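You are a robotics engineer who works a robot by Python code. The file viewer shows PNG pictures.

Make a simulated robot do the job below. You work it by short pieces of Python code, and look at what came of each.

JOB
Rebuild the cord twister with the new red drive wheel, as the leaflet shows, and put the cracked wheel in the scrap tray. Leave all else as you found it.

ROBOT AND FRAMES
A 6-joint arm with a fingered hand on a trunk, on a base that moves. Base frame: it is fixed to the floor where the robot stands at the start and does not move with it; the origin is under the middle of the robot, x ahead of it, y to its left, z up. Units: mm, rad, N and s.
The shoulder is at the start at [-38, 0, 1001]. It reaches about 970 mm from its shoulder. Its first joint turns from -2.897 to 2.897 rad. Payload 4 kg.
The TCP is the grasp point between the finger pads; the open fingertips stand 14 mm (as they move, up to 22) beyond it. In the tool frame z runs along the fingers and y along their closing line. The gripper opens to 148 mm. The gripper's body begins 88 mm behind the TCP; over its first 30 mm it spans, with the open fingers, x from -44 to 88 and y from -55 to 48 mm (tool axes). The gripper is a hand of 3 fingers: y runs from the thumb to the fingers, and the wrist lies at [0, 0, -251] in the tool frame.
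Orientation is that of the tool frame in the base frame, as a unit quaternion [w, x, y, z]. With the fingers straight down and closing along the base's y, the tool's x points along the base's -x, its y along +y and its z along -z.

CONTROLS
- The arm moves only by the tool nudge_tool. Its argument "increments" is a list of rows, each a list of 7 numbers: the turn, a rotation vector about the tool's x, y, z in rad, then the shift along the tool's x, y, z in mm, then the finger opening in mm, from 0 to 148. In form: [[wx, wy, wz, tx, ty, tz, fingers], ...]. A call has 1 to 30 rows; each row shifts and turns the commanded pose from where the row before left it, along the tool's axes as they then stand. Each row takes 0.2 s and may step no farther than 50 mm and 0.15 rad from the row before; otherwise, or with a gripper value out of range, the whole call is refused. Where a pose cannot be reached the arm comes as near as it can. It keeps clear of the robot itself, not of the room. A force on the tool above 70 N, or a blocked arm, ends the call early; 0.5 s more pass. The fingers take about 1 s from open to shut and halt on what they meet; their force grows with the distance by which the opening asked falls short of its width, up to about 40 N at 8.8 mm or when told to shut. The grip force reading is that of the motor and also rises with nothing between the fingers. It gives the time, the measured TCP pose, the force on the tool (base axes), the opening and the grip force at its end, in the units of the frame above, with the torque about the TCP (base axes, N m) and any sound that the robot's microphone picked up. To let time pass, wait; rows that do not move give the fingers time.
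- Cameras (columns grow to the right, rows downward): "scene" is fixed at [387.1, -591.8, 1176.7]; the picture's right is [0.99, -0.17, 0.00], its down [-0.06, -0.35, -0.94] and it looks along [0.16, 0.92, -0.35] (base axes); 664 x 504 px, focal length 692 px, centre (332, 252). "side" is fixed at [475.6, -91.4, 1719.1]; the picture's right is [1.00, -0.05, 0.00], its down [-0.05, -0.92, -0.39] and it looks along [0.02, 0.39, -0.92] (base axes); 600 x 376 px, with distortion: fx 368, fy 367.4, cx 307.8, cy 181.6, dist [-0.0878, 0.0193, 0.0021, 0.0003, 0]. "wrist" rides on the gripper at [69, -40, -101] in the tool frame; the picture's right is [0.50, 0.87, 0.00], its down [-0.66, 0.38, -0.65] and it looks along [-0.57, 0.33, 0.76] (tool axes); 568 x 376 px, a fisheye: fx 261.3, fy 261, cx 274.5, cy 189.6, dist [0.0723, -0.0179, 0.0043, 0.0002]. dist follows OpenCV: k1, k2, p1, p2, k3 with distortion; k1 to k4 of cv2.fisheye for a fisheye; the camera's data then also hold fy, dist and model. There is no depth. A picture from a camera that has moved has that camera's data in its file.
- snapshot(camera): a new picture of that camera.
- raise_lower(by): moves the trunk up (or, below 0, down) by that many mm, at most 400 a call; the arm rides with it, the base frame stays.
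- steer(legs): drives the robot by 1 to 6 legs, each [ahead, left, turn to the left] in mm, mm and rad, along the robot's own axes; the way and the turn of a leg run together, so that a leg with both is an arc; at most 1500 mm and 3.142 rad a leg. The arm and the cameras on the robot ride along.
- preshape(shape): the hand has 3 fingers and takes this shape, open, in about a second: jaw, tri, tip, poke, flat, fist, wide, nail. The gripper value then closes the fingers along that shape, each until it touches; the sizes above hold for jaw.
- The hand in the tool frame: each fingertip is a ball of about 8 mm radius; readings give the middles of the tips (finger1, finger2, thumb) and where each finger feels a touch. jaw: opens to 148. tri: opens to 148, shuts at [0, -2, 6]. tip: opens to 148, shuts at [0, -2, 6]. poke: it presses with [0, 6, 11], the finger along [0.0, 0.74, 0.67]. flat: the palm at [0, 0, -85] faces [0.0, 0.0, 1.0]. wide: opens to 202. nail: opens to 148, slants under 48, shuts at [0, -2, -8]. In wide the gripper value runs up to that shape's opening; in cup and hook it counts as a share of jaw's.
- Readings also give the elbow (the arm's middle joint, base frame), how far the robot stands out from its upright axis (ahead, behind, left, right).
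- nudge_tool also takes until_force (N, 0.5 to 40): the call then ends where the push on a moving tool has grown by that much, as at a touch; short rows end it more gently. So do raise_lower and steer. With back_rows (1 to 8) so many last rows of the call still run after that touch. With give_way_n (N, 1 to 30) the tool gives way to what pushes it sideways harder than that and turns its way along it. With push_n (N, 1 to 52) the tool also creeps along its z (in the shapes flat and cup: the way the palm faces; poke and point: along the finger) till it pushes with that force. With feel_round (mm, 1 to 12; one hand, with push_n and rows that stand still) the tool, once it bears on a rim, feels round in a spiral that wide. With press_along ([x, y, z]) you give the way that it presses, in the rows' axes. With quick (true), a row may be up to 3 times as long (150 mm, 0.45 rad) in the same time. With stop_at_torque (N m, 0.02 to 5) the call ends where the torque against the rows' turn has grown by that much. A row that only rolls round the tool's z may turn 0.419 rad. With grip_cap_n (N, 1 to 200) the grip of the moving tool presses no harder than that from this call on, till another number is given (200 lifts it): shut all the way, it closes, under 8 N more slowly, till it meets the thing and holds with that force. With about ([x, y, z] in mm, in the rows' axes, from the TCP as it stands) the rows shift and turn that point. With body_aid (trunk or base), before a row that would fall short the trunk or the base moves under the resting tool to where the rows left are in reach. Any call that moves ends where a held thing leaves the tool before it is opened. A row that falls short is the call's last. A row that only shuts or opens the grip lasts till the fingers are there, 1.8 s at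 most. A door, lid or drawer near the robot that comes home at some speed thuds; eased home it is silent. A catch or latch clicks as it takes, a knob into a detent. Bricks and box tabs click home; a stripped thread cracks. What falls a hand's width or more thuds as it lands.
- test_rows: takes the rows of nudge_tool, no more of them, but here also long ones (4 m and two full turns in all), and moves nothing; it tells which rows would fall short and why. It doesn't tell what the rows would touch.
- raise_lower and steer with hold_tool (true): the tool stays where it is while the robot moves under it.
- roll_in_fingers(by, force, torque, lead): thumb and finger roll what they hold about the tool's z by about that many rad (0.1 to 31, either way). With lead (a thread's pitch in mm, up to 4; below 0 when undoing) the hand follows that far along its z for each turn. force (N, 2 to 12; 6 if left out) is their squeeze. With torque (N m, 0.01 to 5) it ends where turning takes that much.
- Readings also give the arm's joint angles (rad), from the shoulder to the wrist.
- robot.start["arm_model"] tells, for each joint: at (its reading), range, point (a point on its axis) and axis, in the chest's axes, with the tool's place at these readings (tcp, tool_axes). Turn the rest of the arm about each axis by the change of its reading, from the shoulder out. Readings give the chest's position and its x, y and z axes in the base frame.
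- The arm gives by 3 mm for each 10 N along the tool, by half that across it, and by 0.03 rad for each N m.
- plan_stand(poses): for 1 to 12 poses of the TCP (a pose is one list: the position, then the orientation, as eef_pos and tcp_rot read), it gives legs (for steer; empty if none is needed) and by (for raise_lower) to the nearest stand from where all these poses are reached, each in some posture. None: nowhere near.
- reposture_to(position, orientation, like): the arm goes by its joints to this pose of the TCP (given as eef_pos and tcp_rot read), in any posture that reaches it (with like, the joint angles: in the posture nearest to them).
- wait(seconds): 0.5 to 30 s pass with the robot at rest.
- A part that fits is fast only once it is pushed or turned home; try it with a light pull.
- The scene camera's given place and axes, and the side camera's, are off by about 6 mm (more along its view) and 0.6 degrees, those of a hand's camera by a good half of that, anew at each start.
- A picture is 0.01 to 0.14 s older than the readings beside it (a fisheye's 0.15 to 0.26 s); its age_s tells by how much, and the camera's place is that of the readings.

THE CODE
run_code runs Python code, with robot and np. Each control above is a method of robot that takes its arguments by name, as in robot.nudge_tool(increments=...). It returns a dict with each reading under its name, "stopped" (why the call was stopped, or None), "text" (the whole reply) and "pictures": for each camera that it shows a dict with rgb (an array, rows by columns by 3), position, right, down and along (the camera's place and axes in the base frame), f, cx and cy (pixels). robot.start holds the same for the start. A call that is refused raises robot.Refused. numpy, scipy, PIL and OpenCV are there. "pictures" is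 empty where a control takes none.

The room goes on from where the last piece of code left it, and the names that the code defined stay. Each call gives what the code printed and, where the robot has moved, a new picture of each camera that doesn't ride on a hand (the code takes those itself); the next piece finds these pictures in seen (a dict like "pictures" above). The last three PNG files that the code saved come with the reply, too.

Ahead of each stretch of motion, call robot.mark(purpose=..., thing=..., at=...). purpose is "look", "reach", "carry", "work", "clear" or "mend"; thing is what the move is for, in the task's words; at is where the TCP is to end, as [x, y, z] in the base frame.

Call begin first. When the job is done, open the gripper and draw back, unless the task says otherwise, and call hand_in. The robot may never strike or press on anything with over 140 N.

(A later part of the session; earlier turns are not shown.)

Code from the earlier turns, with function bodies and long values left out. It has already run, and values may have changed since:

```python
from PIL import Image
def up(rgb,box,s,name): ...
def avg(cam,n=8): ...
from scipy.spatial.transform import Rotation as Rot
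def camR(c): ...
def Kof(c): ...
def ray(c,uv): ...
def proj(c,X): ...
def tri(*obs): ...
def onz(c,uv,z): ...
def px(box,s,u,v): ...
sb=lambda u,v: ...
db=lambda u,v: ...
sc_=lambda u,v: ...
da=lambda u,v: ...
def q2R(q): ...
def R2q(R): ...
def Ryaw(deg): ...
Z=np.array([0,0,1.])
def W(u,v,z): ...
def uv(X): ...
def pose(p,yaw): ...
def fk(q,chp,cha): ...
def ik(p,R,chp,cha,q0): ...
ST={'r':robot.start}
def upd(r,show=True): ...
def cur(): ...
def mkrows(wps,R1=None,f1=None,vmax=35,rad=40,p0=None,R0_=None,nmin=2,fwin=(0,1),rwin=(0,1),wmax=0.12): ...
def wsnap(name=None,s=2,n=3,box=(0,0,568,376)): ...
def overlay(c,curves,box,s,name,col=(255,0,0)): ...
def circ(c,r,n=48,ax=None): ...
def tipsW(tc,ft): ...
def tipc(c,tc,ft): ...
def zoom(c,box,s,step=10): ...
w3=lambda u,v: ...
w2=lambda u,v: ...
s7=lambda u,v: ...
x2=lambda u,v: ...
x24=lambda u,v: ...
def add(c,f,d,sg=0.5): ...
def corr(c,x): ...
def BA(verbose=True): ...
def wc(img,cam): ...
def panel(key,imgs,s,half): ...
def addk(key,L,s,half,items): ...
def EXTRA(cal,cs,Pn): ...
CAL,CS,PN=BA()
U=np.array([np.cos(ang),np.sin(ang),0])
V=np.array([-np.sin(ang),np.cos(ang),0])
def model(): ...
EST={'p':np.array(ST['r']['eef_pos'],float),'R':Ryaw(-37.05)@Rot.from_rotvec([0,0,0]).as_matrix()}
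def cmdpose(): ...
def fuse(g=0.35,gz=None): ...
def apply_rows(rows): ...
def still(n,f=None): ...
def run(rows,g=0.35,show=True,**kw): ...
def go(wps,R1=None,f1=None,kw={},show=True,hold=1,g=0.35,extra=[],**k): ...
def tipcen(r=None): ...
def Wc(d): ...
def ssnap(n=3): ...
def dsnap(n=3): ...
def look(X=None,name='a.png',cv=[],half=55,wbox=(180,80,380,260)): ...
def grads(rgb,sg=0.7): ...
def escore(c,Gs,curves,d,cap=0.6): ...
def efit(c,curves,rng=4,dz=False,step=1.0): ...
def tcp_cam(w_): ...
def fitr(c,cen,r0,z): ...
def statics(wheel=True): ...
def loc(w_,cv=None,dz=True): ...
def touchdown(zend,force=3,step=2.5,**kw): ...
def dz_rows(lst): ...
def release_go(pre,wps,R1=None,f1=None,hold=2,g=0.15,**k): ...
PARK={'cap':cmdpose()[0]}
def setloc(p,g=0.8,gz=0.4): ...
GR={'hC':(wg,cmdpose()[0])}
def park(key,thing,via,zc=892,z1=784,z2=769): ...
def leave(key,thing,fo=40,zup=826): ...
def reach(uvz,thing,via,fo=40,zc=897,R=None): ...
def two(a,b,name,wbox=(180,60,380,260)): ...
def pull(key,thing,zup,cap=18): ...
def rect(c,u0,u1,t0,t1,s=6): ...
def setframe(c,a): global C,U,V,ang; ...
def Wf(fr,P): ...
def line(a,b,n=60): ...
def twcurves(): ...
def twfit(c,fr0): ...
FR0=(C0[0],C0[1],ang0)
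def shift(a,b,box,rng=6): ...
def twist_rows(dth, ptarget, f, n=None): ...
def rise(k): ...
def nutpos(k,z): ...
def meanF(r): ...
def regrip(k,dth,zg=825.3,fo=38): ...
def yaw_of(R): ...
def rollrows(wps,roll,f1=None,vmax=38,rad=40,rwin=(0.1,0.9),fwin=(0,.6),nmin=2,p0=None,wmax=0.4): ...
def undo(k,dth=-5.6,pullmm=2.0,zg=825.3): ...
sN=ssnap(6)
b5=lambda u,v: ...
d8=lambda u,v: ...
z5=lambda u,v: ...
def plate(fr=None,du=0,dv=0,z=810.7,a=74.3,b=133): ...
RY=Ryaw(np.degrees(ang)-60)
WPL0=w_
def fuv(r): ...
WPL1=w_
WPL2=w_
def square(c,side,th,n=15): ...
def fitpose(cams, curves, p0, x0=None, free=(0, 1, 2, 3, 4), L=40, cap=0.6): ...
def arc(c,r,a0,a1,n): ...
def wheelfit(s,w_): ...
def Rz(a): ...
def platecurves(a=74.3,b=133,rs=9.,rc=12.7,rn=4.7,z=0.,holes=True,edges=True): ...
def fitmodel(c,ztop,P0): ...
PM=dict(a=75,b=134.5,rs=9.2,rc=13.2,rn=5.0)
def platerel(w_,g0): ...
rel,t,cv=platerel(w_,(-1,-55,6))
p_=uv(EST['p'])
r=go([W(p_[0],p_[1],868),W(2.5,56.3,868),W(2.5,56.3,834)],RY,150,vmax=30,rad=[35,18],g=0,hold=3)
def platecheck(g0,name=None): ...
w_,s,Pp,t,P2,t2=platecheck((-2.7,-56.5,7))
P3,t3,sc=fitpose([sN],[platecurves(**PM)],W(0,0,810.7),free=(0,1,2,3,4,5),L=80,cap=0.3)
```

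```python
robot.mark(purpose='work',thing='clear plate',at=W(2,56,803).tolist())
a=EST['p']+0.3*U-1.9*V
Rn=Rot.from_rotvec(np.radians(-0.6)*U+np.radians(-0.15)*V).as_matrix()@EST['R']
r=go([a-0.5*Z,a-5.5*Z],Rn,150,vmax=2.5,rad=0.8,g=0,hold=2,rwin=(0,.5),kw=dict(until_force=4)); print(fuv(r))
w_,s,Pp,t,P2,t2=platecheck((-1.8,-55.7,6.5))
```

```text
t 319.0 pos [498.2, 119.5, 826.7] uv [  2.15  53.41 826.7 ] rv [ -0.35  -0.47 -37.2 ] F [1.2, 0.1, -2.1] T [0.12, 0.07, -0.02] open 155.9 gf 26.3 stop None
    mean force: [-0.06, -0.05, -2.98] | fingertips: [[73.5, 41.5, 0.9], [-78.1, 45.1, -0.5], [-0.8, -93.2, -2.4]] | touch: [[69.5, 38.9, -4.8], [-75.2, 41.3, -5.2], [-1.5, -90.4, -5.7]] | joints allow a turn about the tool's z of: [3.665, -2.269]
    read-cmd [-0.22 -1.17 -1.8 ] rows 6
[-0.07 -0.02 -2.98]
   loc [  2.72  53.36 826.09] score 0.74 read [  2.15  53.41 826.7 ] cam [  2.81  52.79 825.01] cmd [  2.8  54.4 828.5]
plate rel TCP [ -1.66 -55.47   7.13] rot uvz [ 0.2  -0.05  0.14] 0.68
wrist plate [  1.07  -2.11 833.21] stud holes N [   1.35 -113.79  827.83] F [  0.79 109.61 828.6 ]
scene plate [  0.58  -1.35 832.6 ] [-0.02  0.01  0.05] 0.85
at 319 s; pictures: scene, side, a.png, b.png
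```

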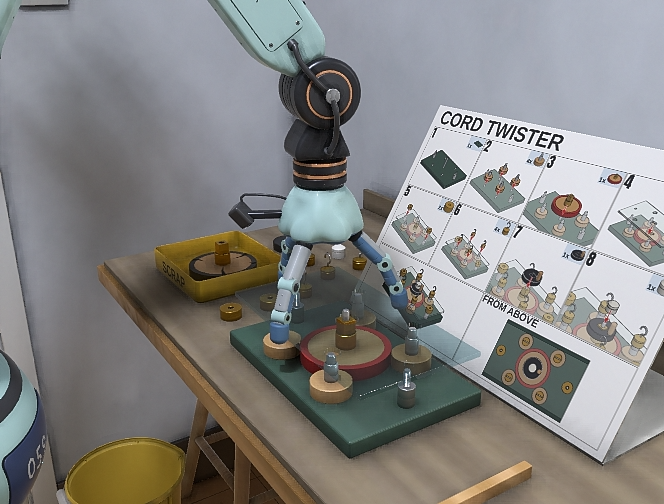

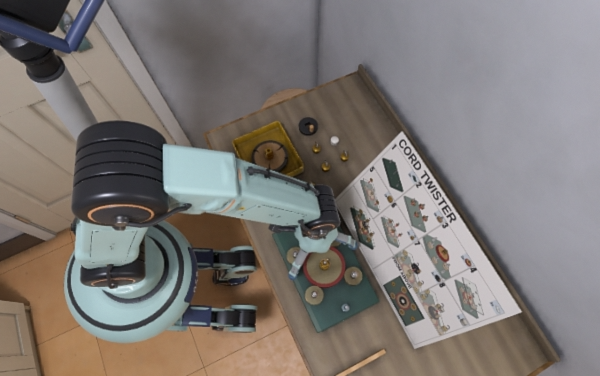

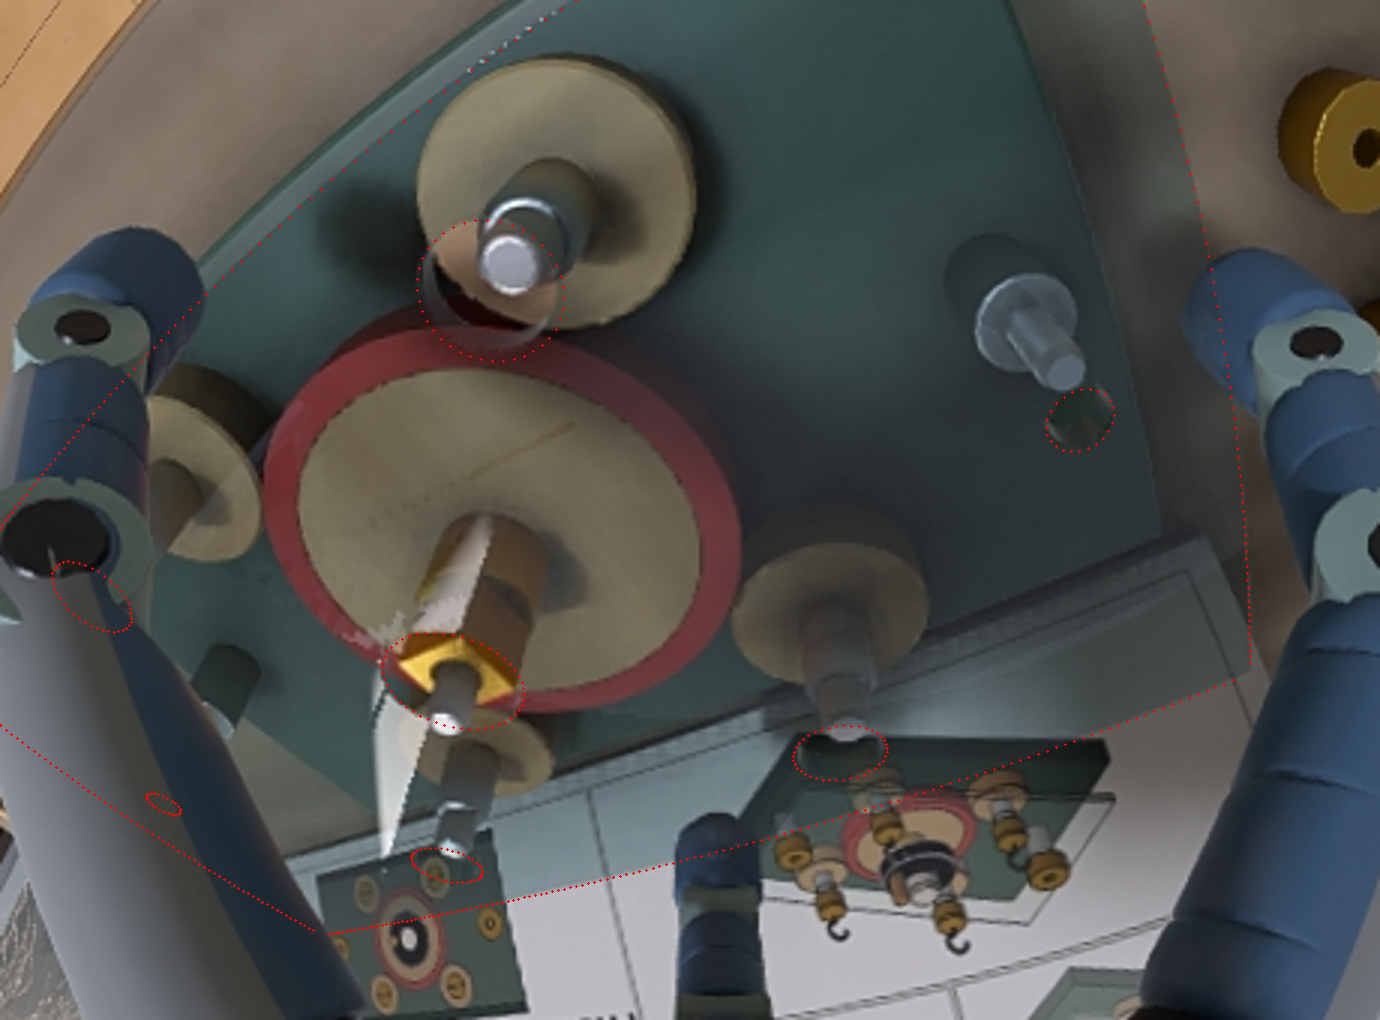

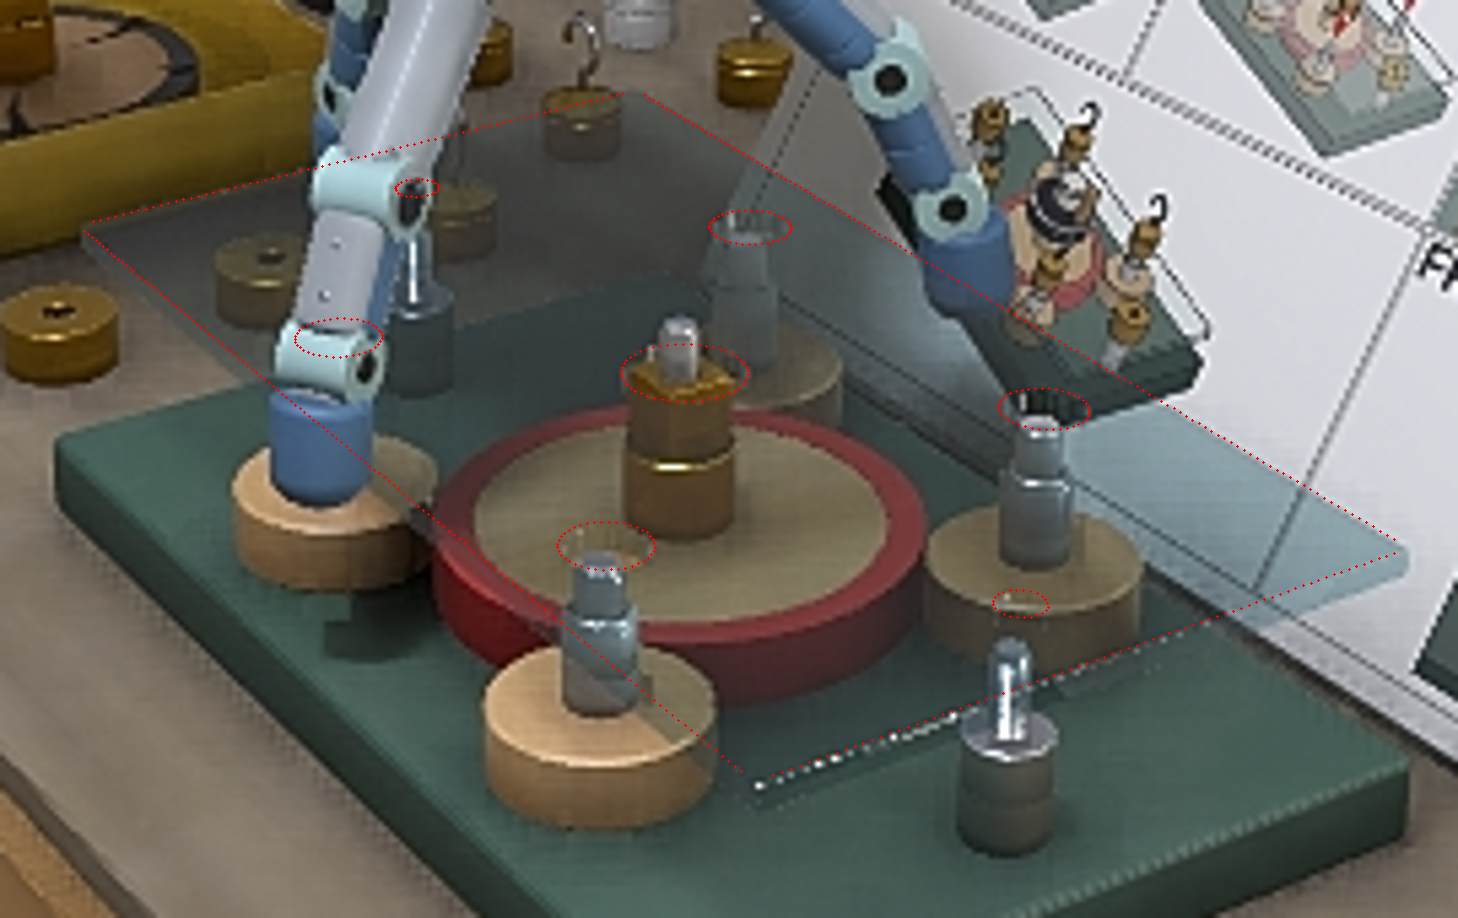

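```python
a=EST['p']-0.8*U+1.8*V-1.0*Z
p_,R_=cmdpose(); rows,_=mkrows([a],None,150,p0=p_,R0_=R_,vmax=2)
rows+=[[0,0,0,*map(float,R_.T@(-dz*Z)),150.] for dz in (1,1.2,1.5,1.5,1.5,2,2,2)]
r=run(rows+still(2,150),g=0,until_force=3.5); print(fuv(r))
w_,s,Pp,t,P2,t2=platecheck((-1.7,-55.5,7))
```

```text
t 321.9 pos [495.9, 120.5, 813.1] uv [  0.41  55.22 813.1 ] rv [ -0.35  -0.47 -37.2 ] F [0.3, 0.0, -3.3] T [0.16, 0.09, -0.01] open 156.0 gf 26.2 stop None
    mean force: [-0.04, 0.23, -2.7] | fingertips: [[73.5, 41.5, 0.9], [-78.1, 45.1, -0.5], [-0.8, -93.2, -2.4]] | touch: [[69.6, 39.2, -4.8], [-74.6, 40.4, -5.5], [-2.0, -88.7, -4.9]] | joints allow a turn about the tool's z of: [3.665, -2.269]
    read-cmd [-1.08 -1.52 -1.7 ] rows 12
[ 0.05  0.23 -2.7 ]
   loc [  1.44  56.31 812.42] score 0.75 read [  0.41  55.22 813.1 ] cam [  1.52  55.6  812.74] cmd [  2.   56.2 814.8]
plate rel TCP [ -1.63 -55.13   7.02] rot uvz [0.01 0.44 0.24] 0.67
wrist plate [ -0.19   1.18 819.45] stud holes N [   0.23 -110.52  814.42] F [ -0.69 112.88 814.47]
scene plate [  2.36   4.98 815.72] [ 0.55 -0.38  0.6 ] 0.82
at 322 s; pictures: scene, side, a.png, b.png
```

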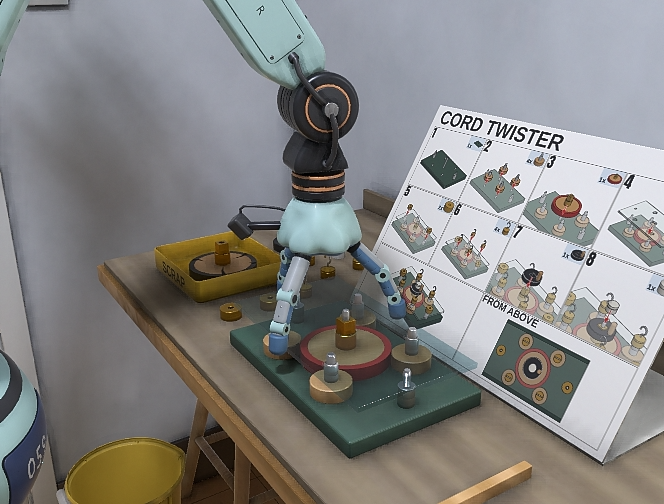

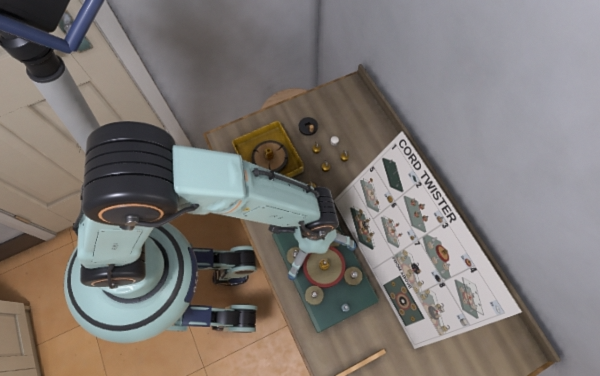

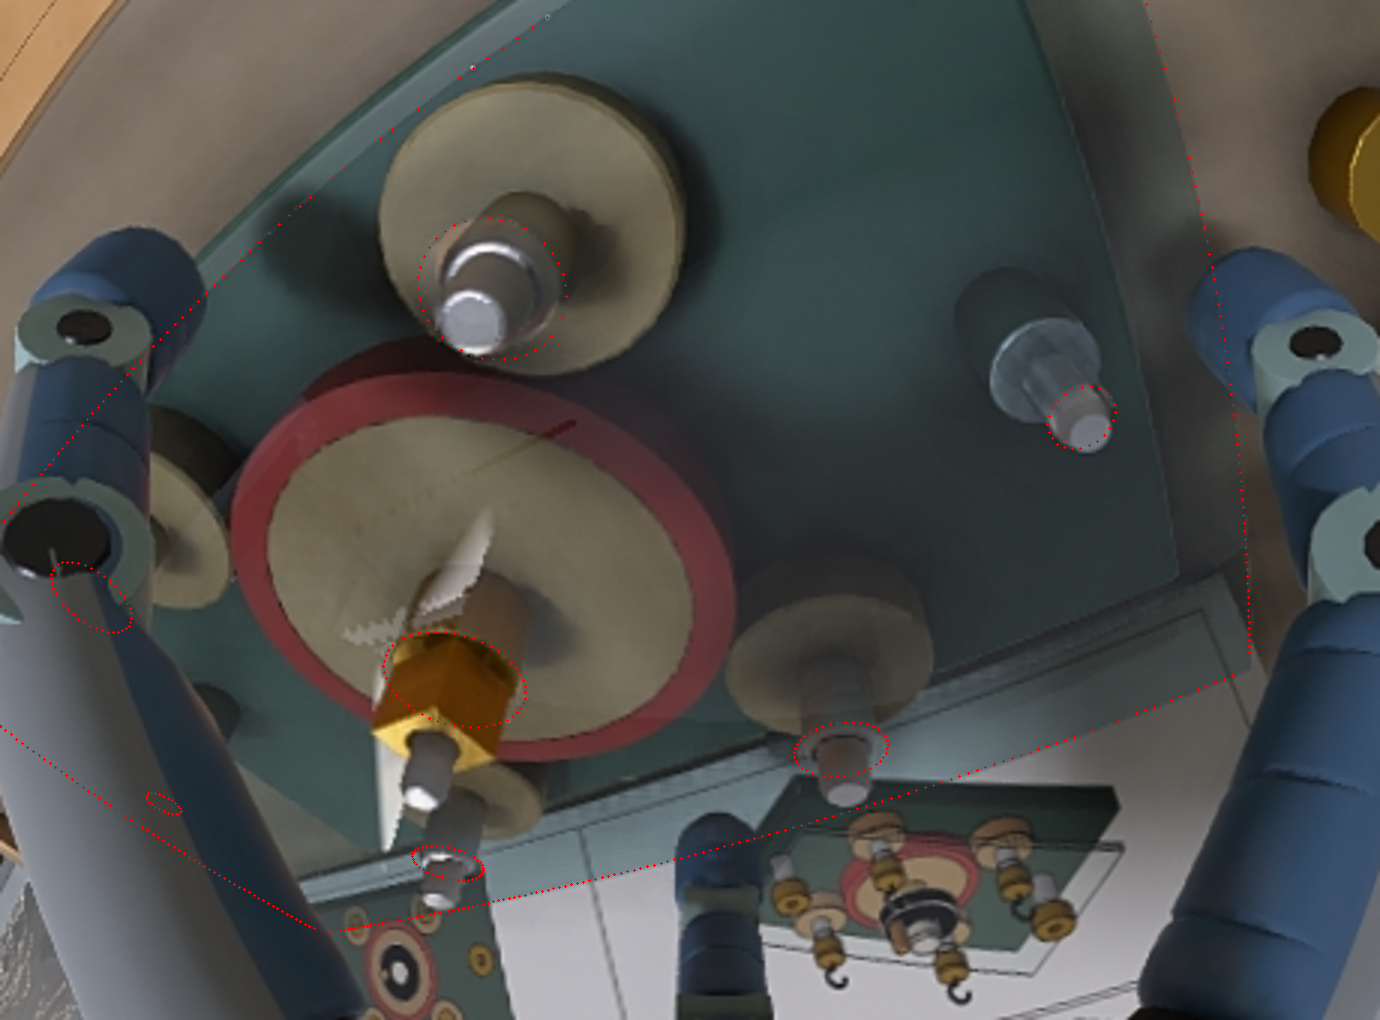

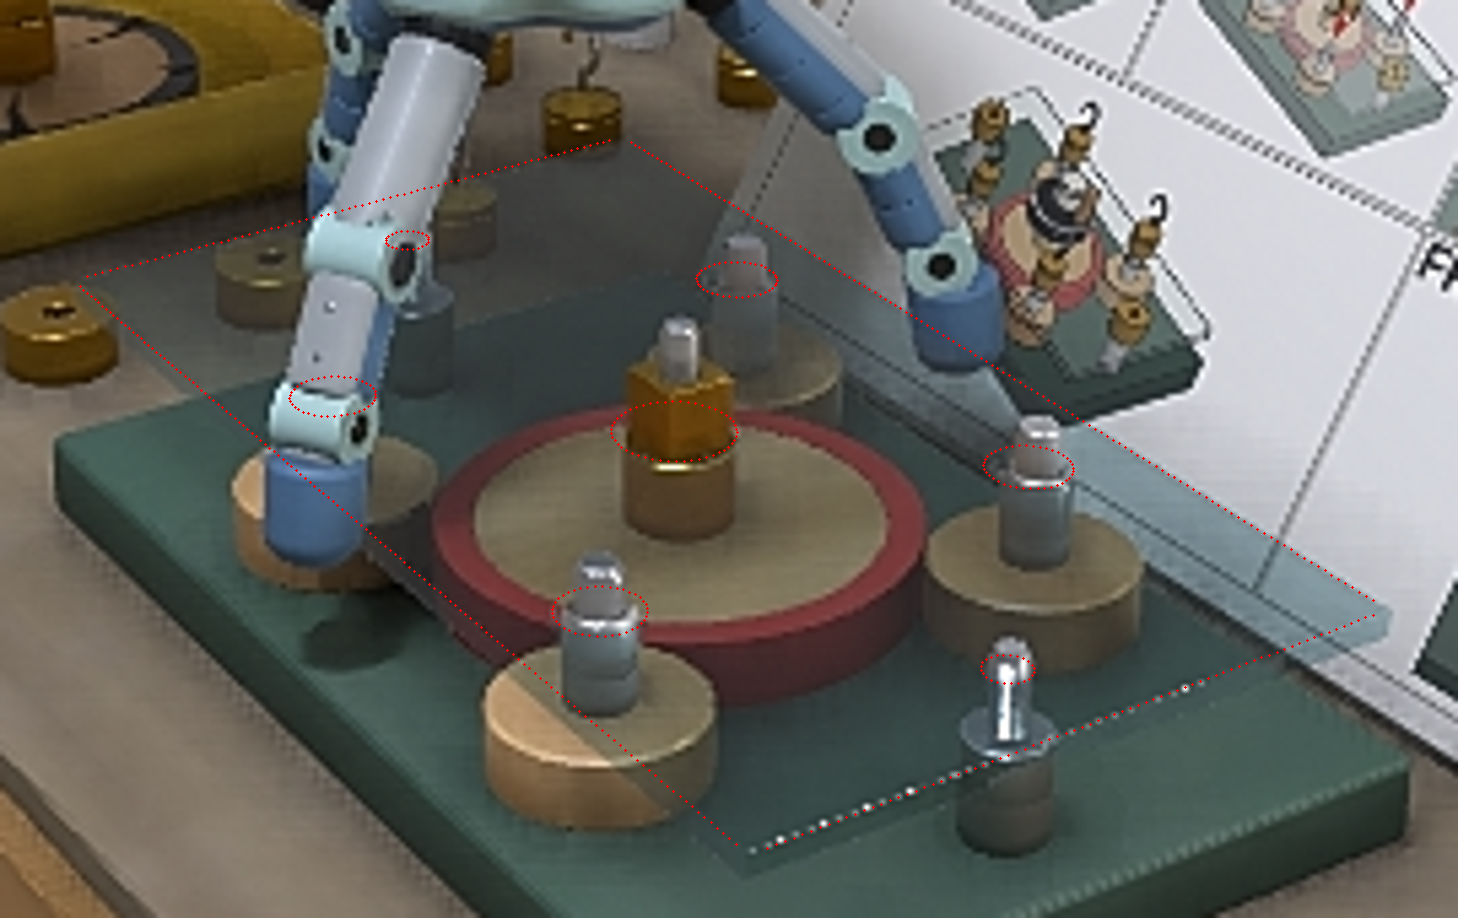

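```python
r=touchdown(801,force=6,step=2); print(fuv(r))
w_,s,Pp,t,P2,t2=platecheck((-1.7,-55.3,7.5))
```

```text
t 323.8 pos [495.6, 121.4, 804.3] uv [  0.48  56.16 804.3 ] rv [ -0.47  -0.58 -37.2 ] F [0.2, -0.4, -1.1] T [0.09, 0.03, 0.04] open 156.4 gf 26.1 stop stopped in row 7: the force on the tool changed by as much as was asked; the commanded pose now lies on the row's line, as far along as the tool got
    fingertips: [[73.5, 41.5, 0.9], [-78.1, 45.1, -0.5], [-0.8, -93.2, -2.4]] | touch: [[68.6, 39.0, -4.2], [-76.1, 41.2, -4.8], [-2.3, -88.5, -5.1]] | joints allow a turn about the tool's z of: [3.665, -2.269] | stopped in row 7: the force on the tool changed by as much as was asked; the commanded pose now lies on the row's line, as far along as the tool got
[ 0.03 -0.45 -1.1 ]
   loc [  2.34  56.48 804.07] score 0.76 read [  0.48  56.16 804.3 ] cam [  3.8   55.54 803.4 ] cmd [  2.   56.2 804.3]
plate rel TCP [ -1.72 -55.2    7.06] rot uvz [-0.3   0.14  0.24] 0.65
wrist plate [  0.61   1.28 811.14] stud holes N [   1.07 -110.44  806.71] F [  0.13 112.96 805.56]
scene plate [  2.64   3.63 808.56] [-0.22 -0.49  0.14] 0.84
at 324 s; pictures: scene, side, a.png, b.png
```

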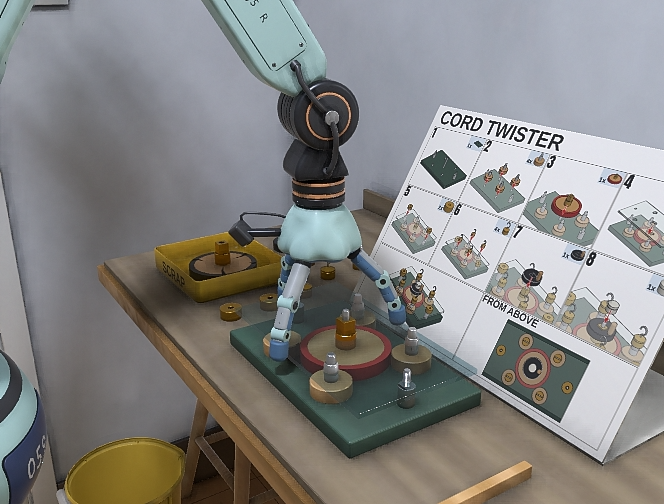

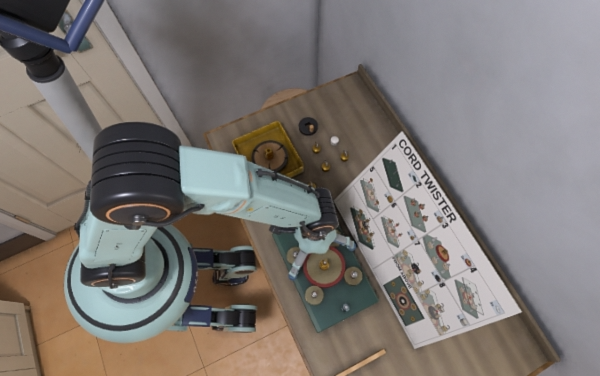

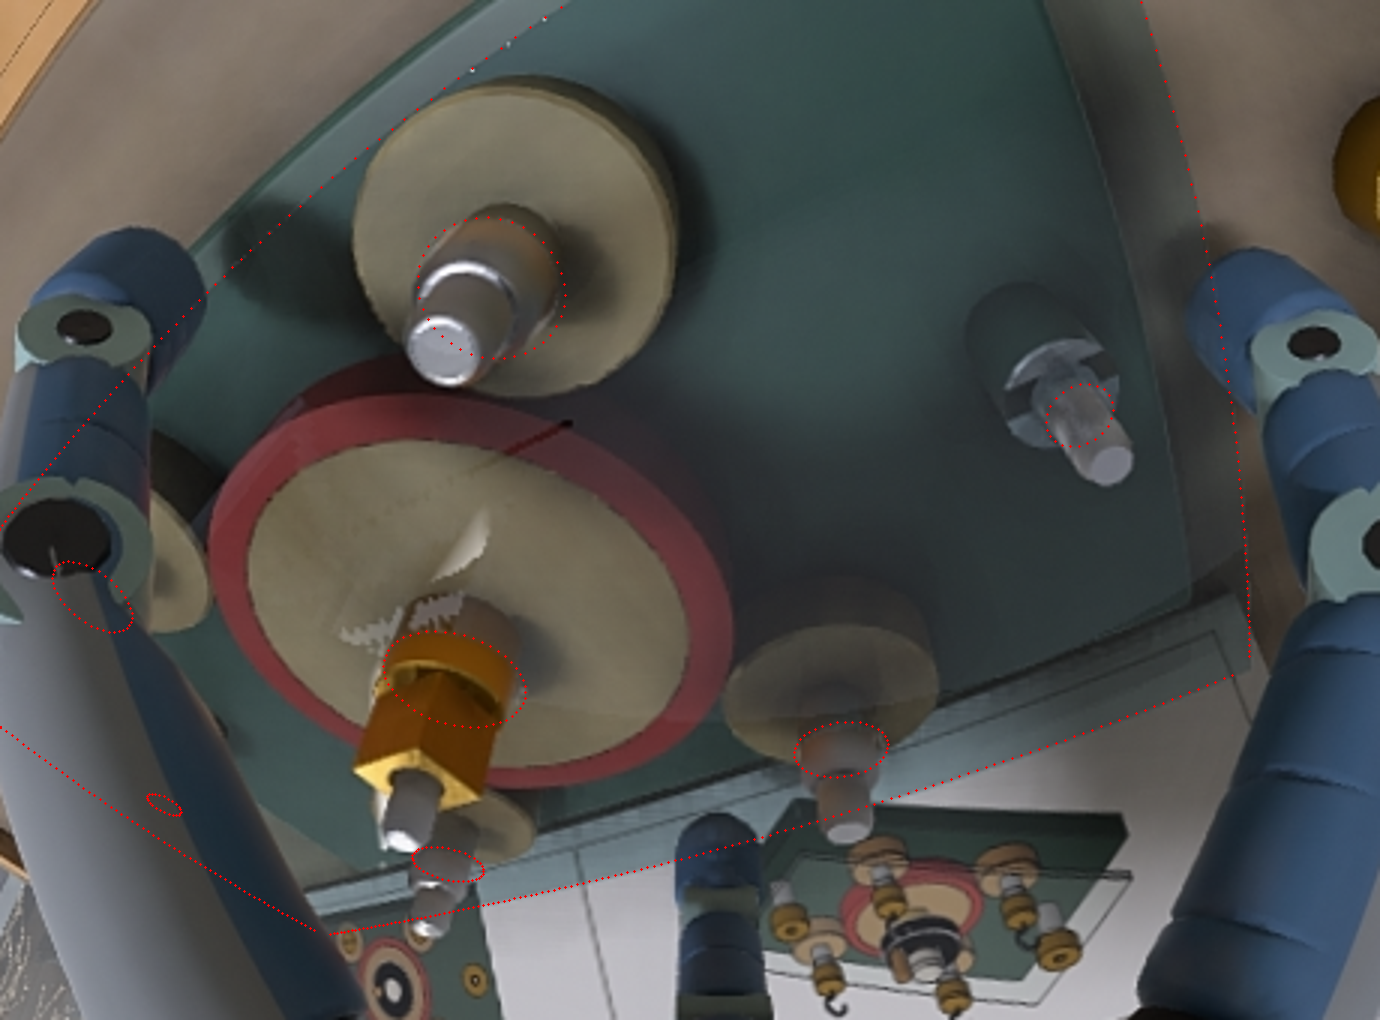

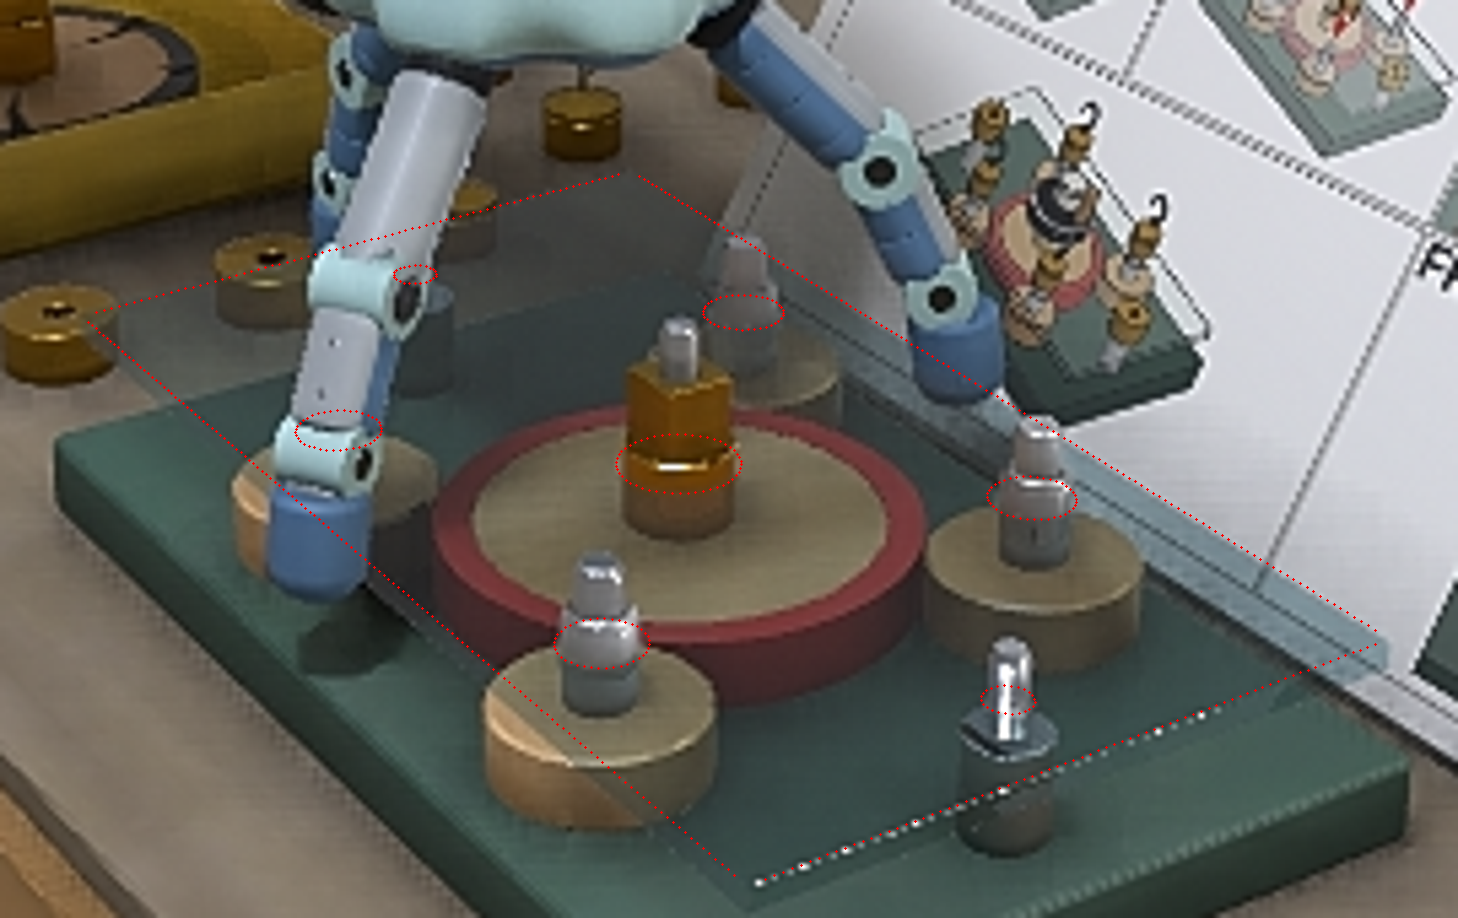

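```python
s=robot.snapshot(camera='scene'); 
print(s.keys())
s=ssnap(); d=dsnap(); w_=Wc(wsnap())
Image.fromarray(s['rgb']).resize((1328,1008),Image.LANCZOS).save('a.png')
Image.fromarray(d['rgb']).resize((1200,752),Image.LANCZOS).save('b.png')
Image.fromarray(w_['rgb']).resize((1136,752),Image.LANCZOS).save('c.png')
print(PARK)
```

```text
dict_keys(['stopped', 'text', 'taken', 'pictures'])
{'cap': array([574.57, 435.35, 774.4 ]), 'crank': array([498.72, 487.86, 776.1 ]), 'hC': array([597.21, 378.01, 776.8 ]), 'hD': array([518.76, 408.37, 777.5 ]), 'hB': array([541.83, 349.71, 777.3 ]), 'hA': array([496.22, 286.48, 775.8 ]), 'nutF': array([447.66, 260.52, 777.5 ]), 'nutN': array([392.32, 237.34, 777.6 ]), 'plate': array([ 586.05, -181.32,  777.3 ])}
at 324 s; pictures: a.png, b.png, c.png
```

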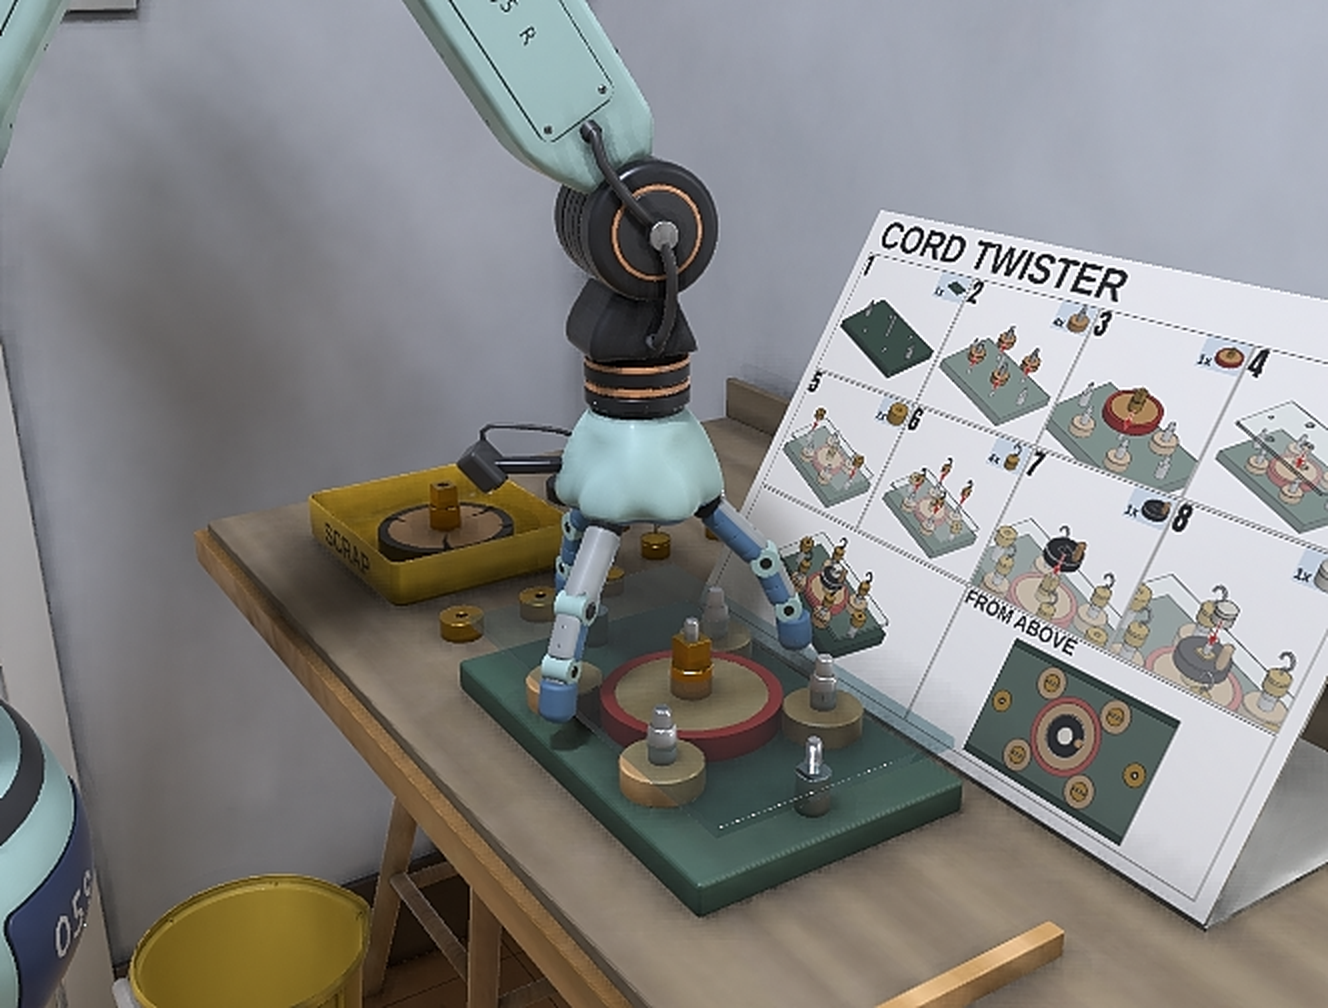

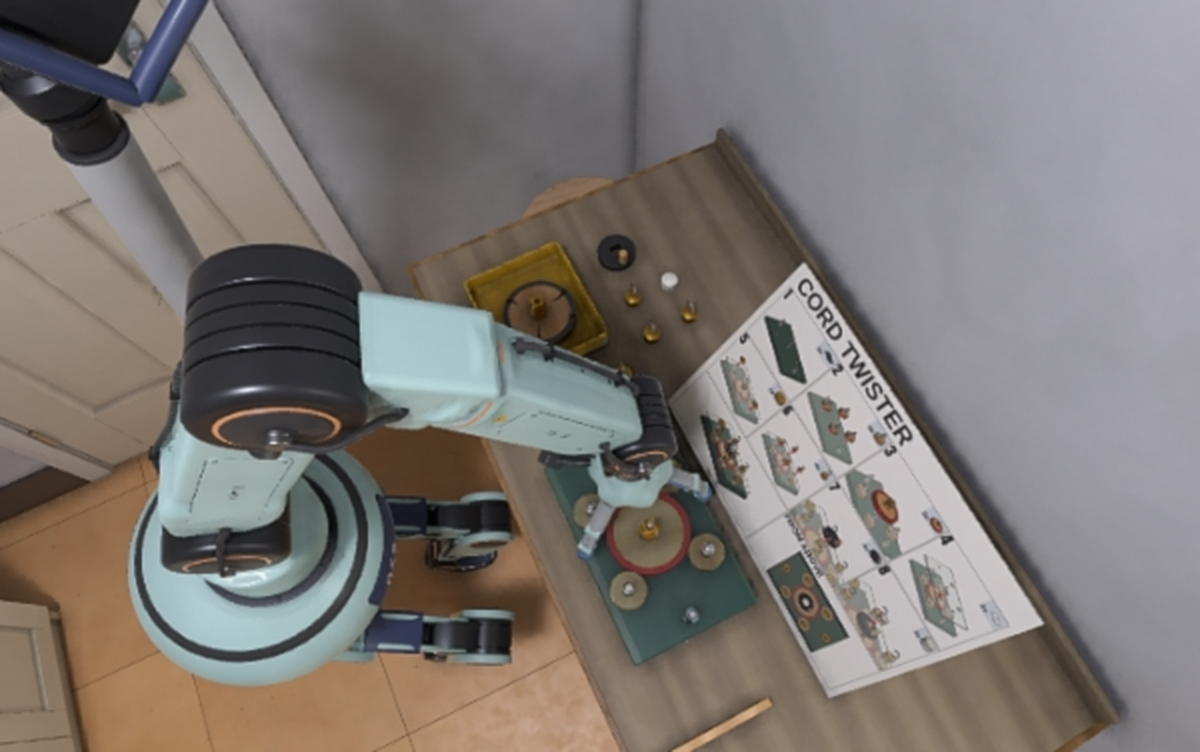

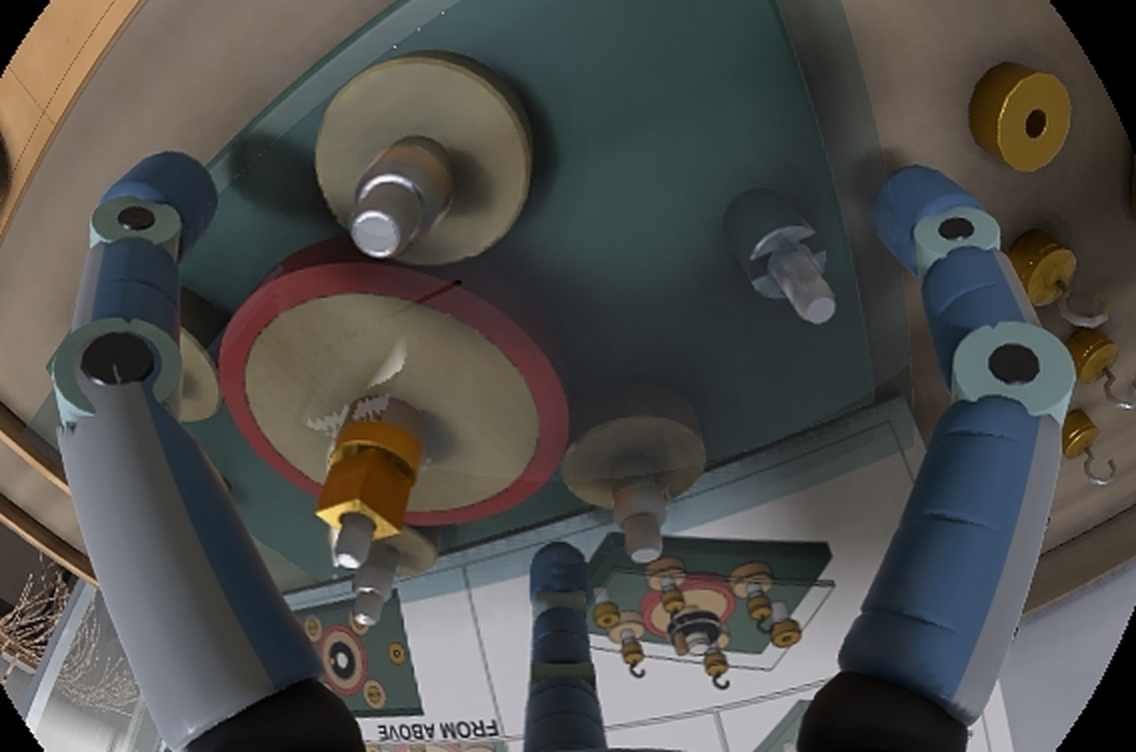

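```python
robot.mark(purpose='clear',thing='clear plate',at=W(2,62,866).tolist())
EST['p']=W(2.3,56.5,804.3)
r=release_go([(-0.3,174),(0,184),(0,190)],[W(2,56.5,835),W(2,62,866)],RY,186,hold=1,g=0,vmax=25,rad=15,rwin=(0.3,1))
s,w_=look(W(0,0,810),'a.png',[],130,(0,0,568,376))
print(twfit(s,FR0))
```

```text
t 326.1 pos [492.0, 126.9, 865.3] uv [ -0.71  62.63 865.3 ] rv [  0.    -0.12 -37.2 ] F [-0.1, 0.2, 0.3] T [0.01, -0.01, 0.01] open 187.5 gf 0.0 stop None
    fingertips: [[88.1, 51.2, -7.6], [-88.0, 49.9, -7.1], [0.0, -100.7, -6.5]] | joints allow a turn about the tool's z of: [3.665, -2.269]
    read-cmd [-2.74 -0.47 -0.7 ] rows 8
(array([ 0.3 , -0.13, -0.48]), np.float64(0.8480703436705976))
at 326 s; pictures: scene, side, a.png
```

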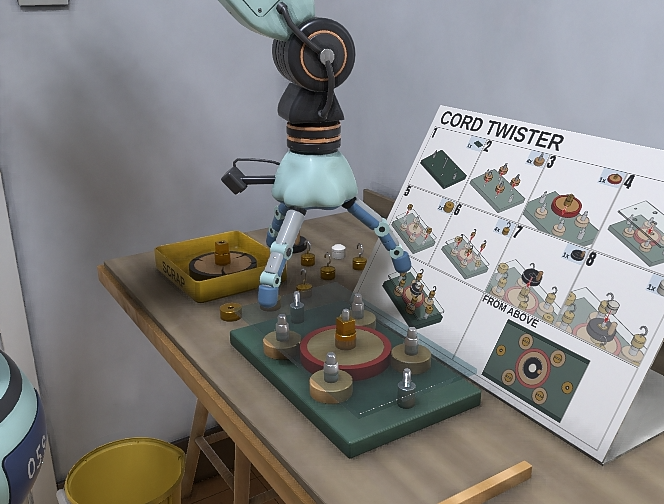

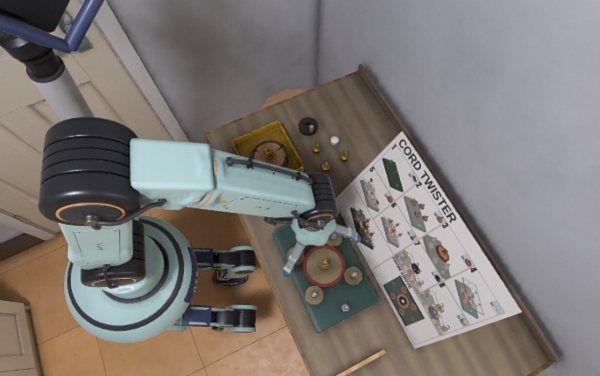

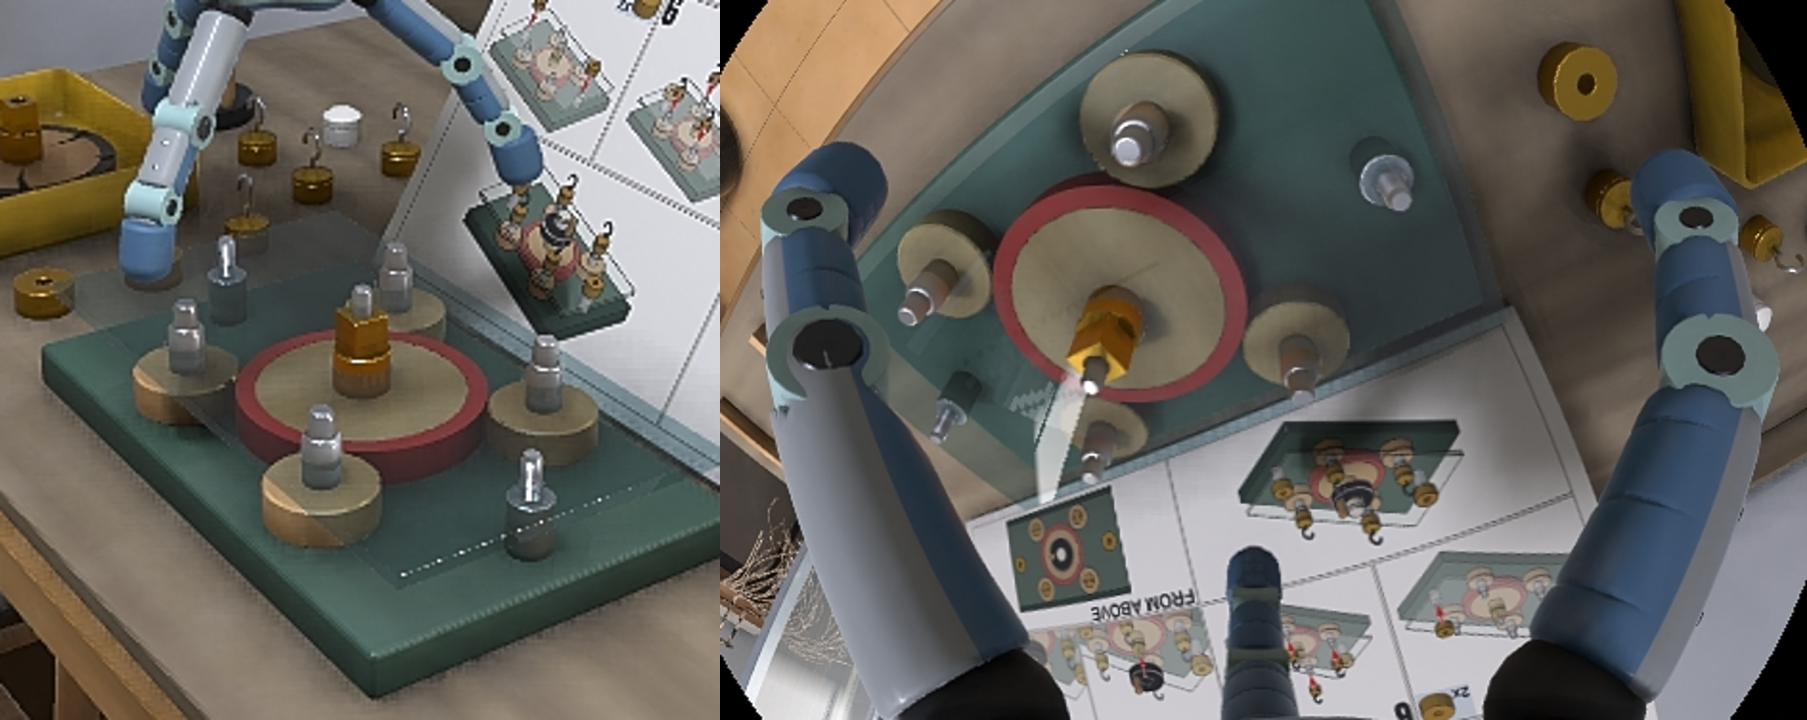

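```python
A=zoom(CS['S'],(215,270,495,465),4); B=zoom(s,(215,270,495,465),4)
im=Image.new('RGB',(A.width,A.height*2)); im.paste(A,(0,0)); im.paste(B,(0,A.height)); im.save('a.png')
p=loc(w_)
for k in ['nutF','nutN']: print(k,uv(PARK[k]))
X=W(-50,203,778); 
print(efit(w_,[circ(X,14.5,60),circ(X,4.3,20)],dz=False))
print(efit(s,[circ(X,14.5,60)],dz=False))
overlay(w_,[circ(X,14.5,60),circ(X,4.3,20)]+statics(),(100,0,568,300),3,'b.png')
print(list(GR.keys()),[ (k,uv(v[1])) for k,v in GR.items()])
```

```text
loc [ -0.03  63.85 863.56] score 0.87 read [ -0.71  62.63 865.3 ] cam [ -1.18  63.23 863.92] cmd [  2.  62. 866.]
nutF [ 10.  203.  777.5]
nutN [-50.  203.  777.6]
(array([4., 4., 0.]), np.float64(0.0))
(array([-0.95, -3.61,  0.  ]), np.float64(0.8717008572634755))
['hC', 'hD', 'hB', 'hA', 'nutF'] [('hC', array([ 51.25,  52.75, 830.59])), ('hD', array([ 52.33, -52.85, 829.96])), ('hB', array([-54.56,  51.49, 831.22])), ('hA', array([-53.61, -54.57, 831.42])), ('nutF', array([ -2.06, 111.12, 826.  ]))]
at 326 s; pictures: a.png, b.png
```

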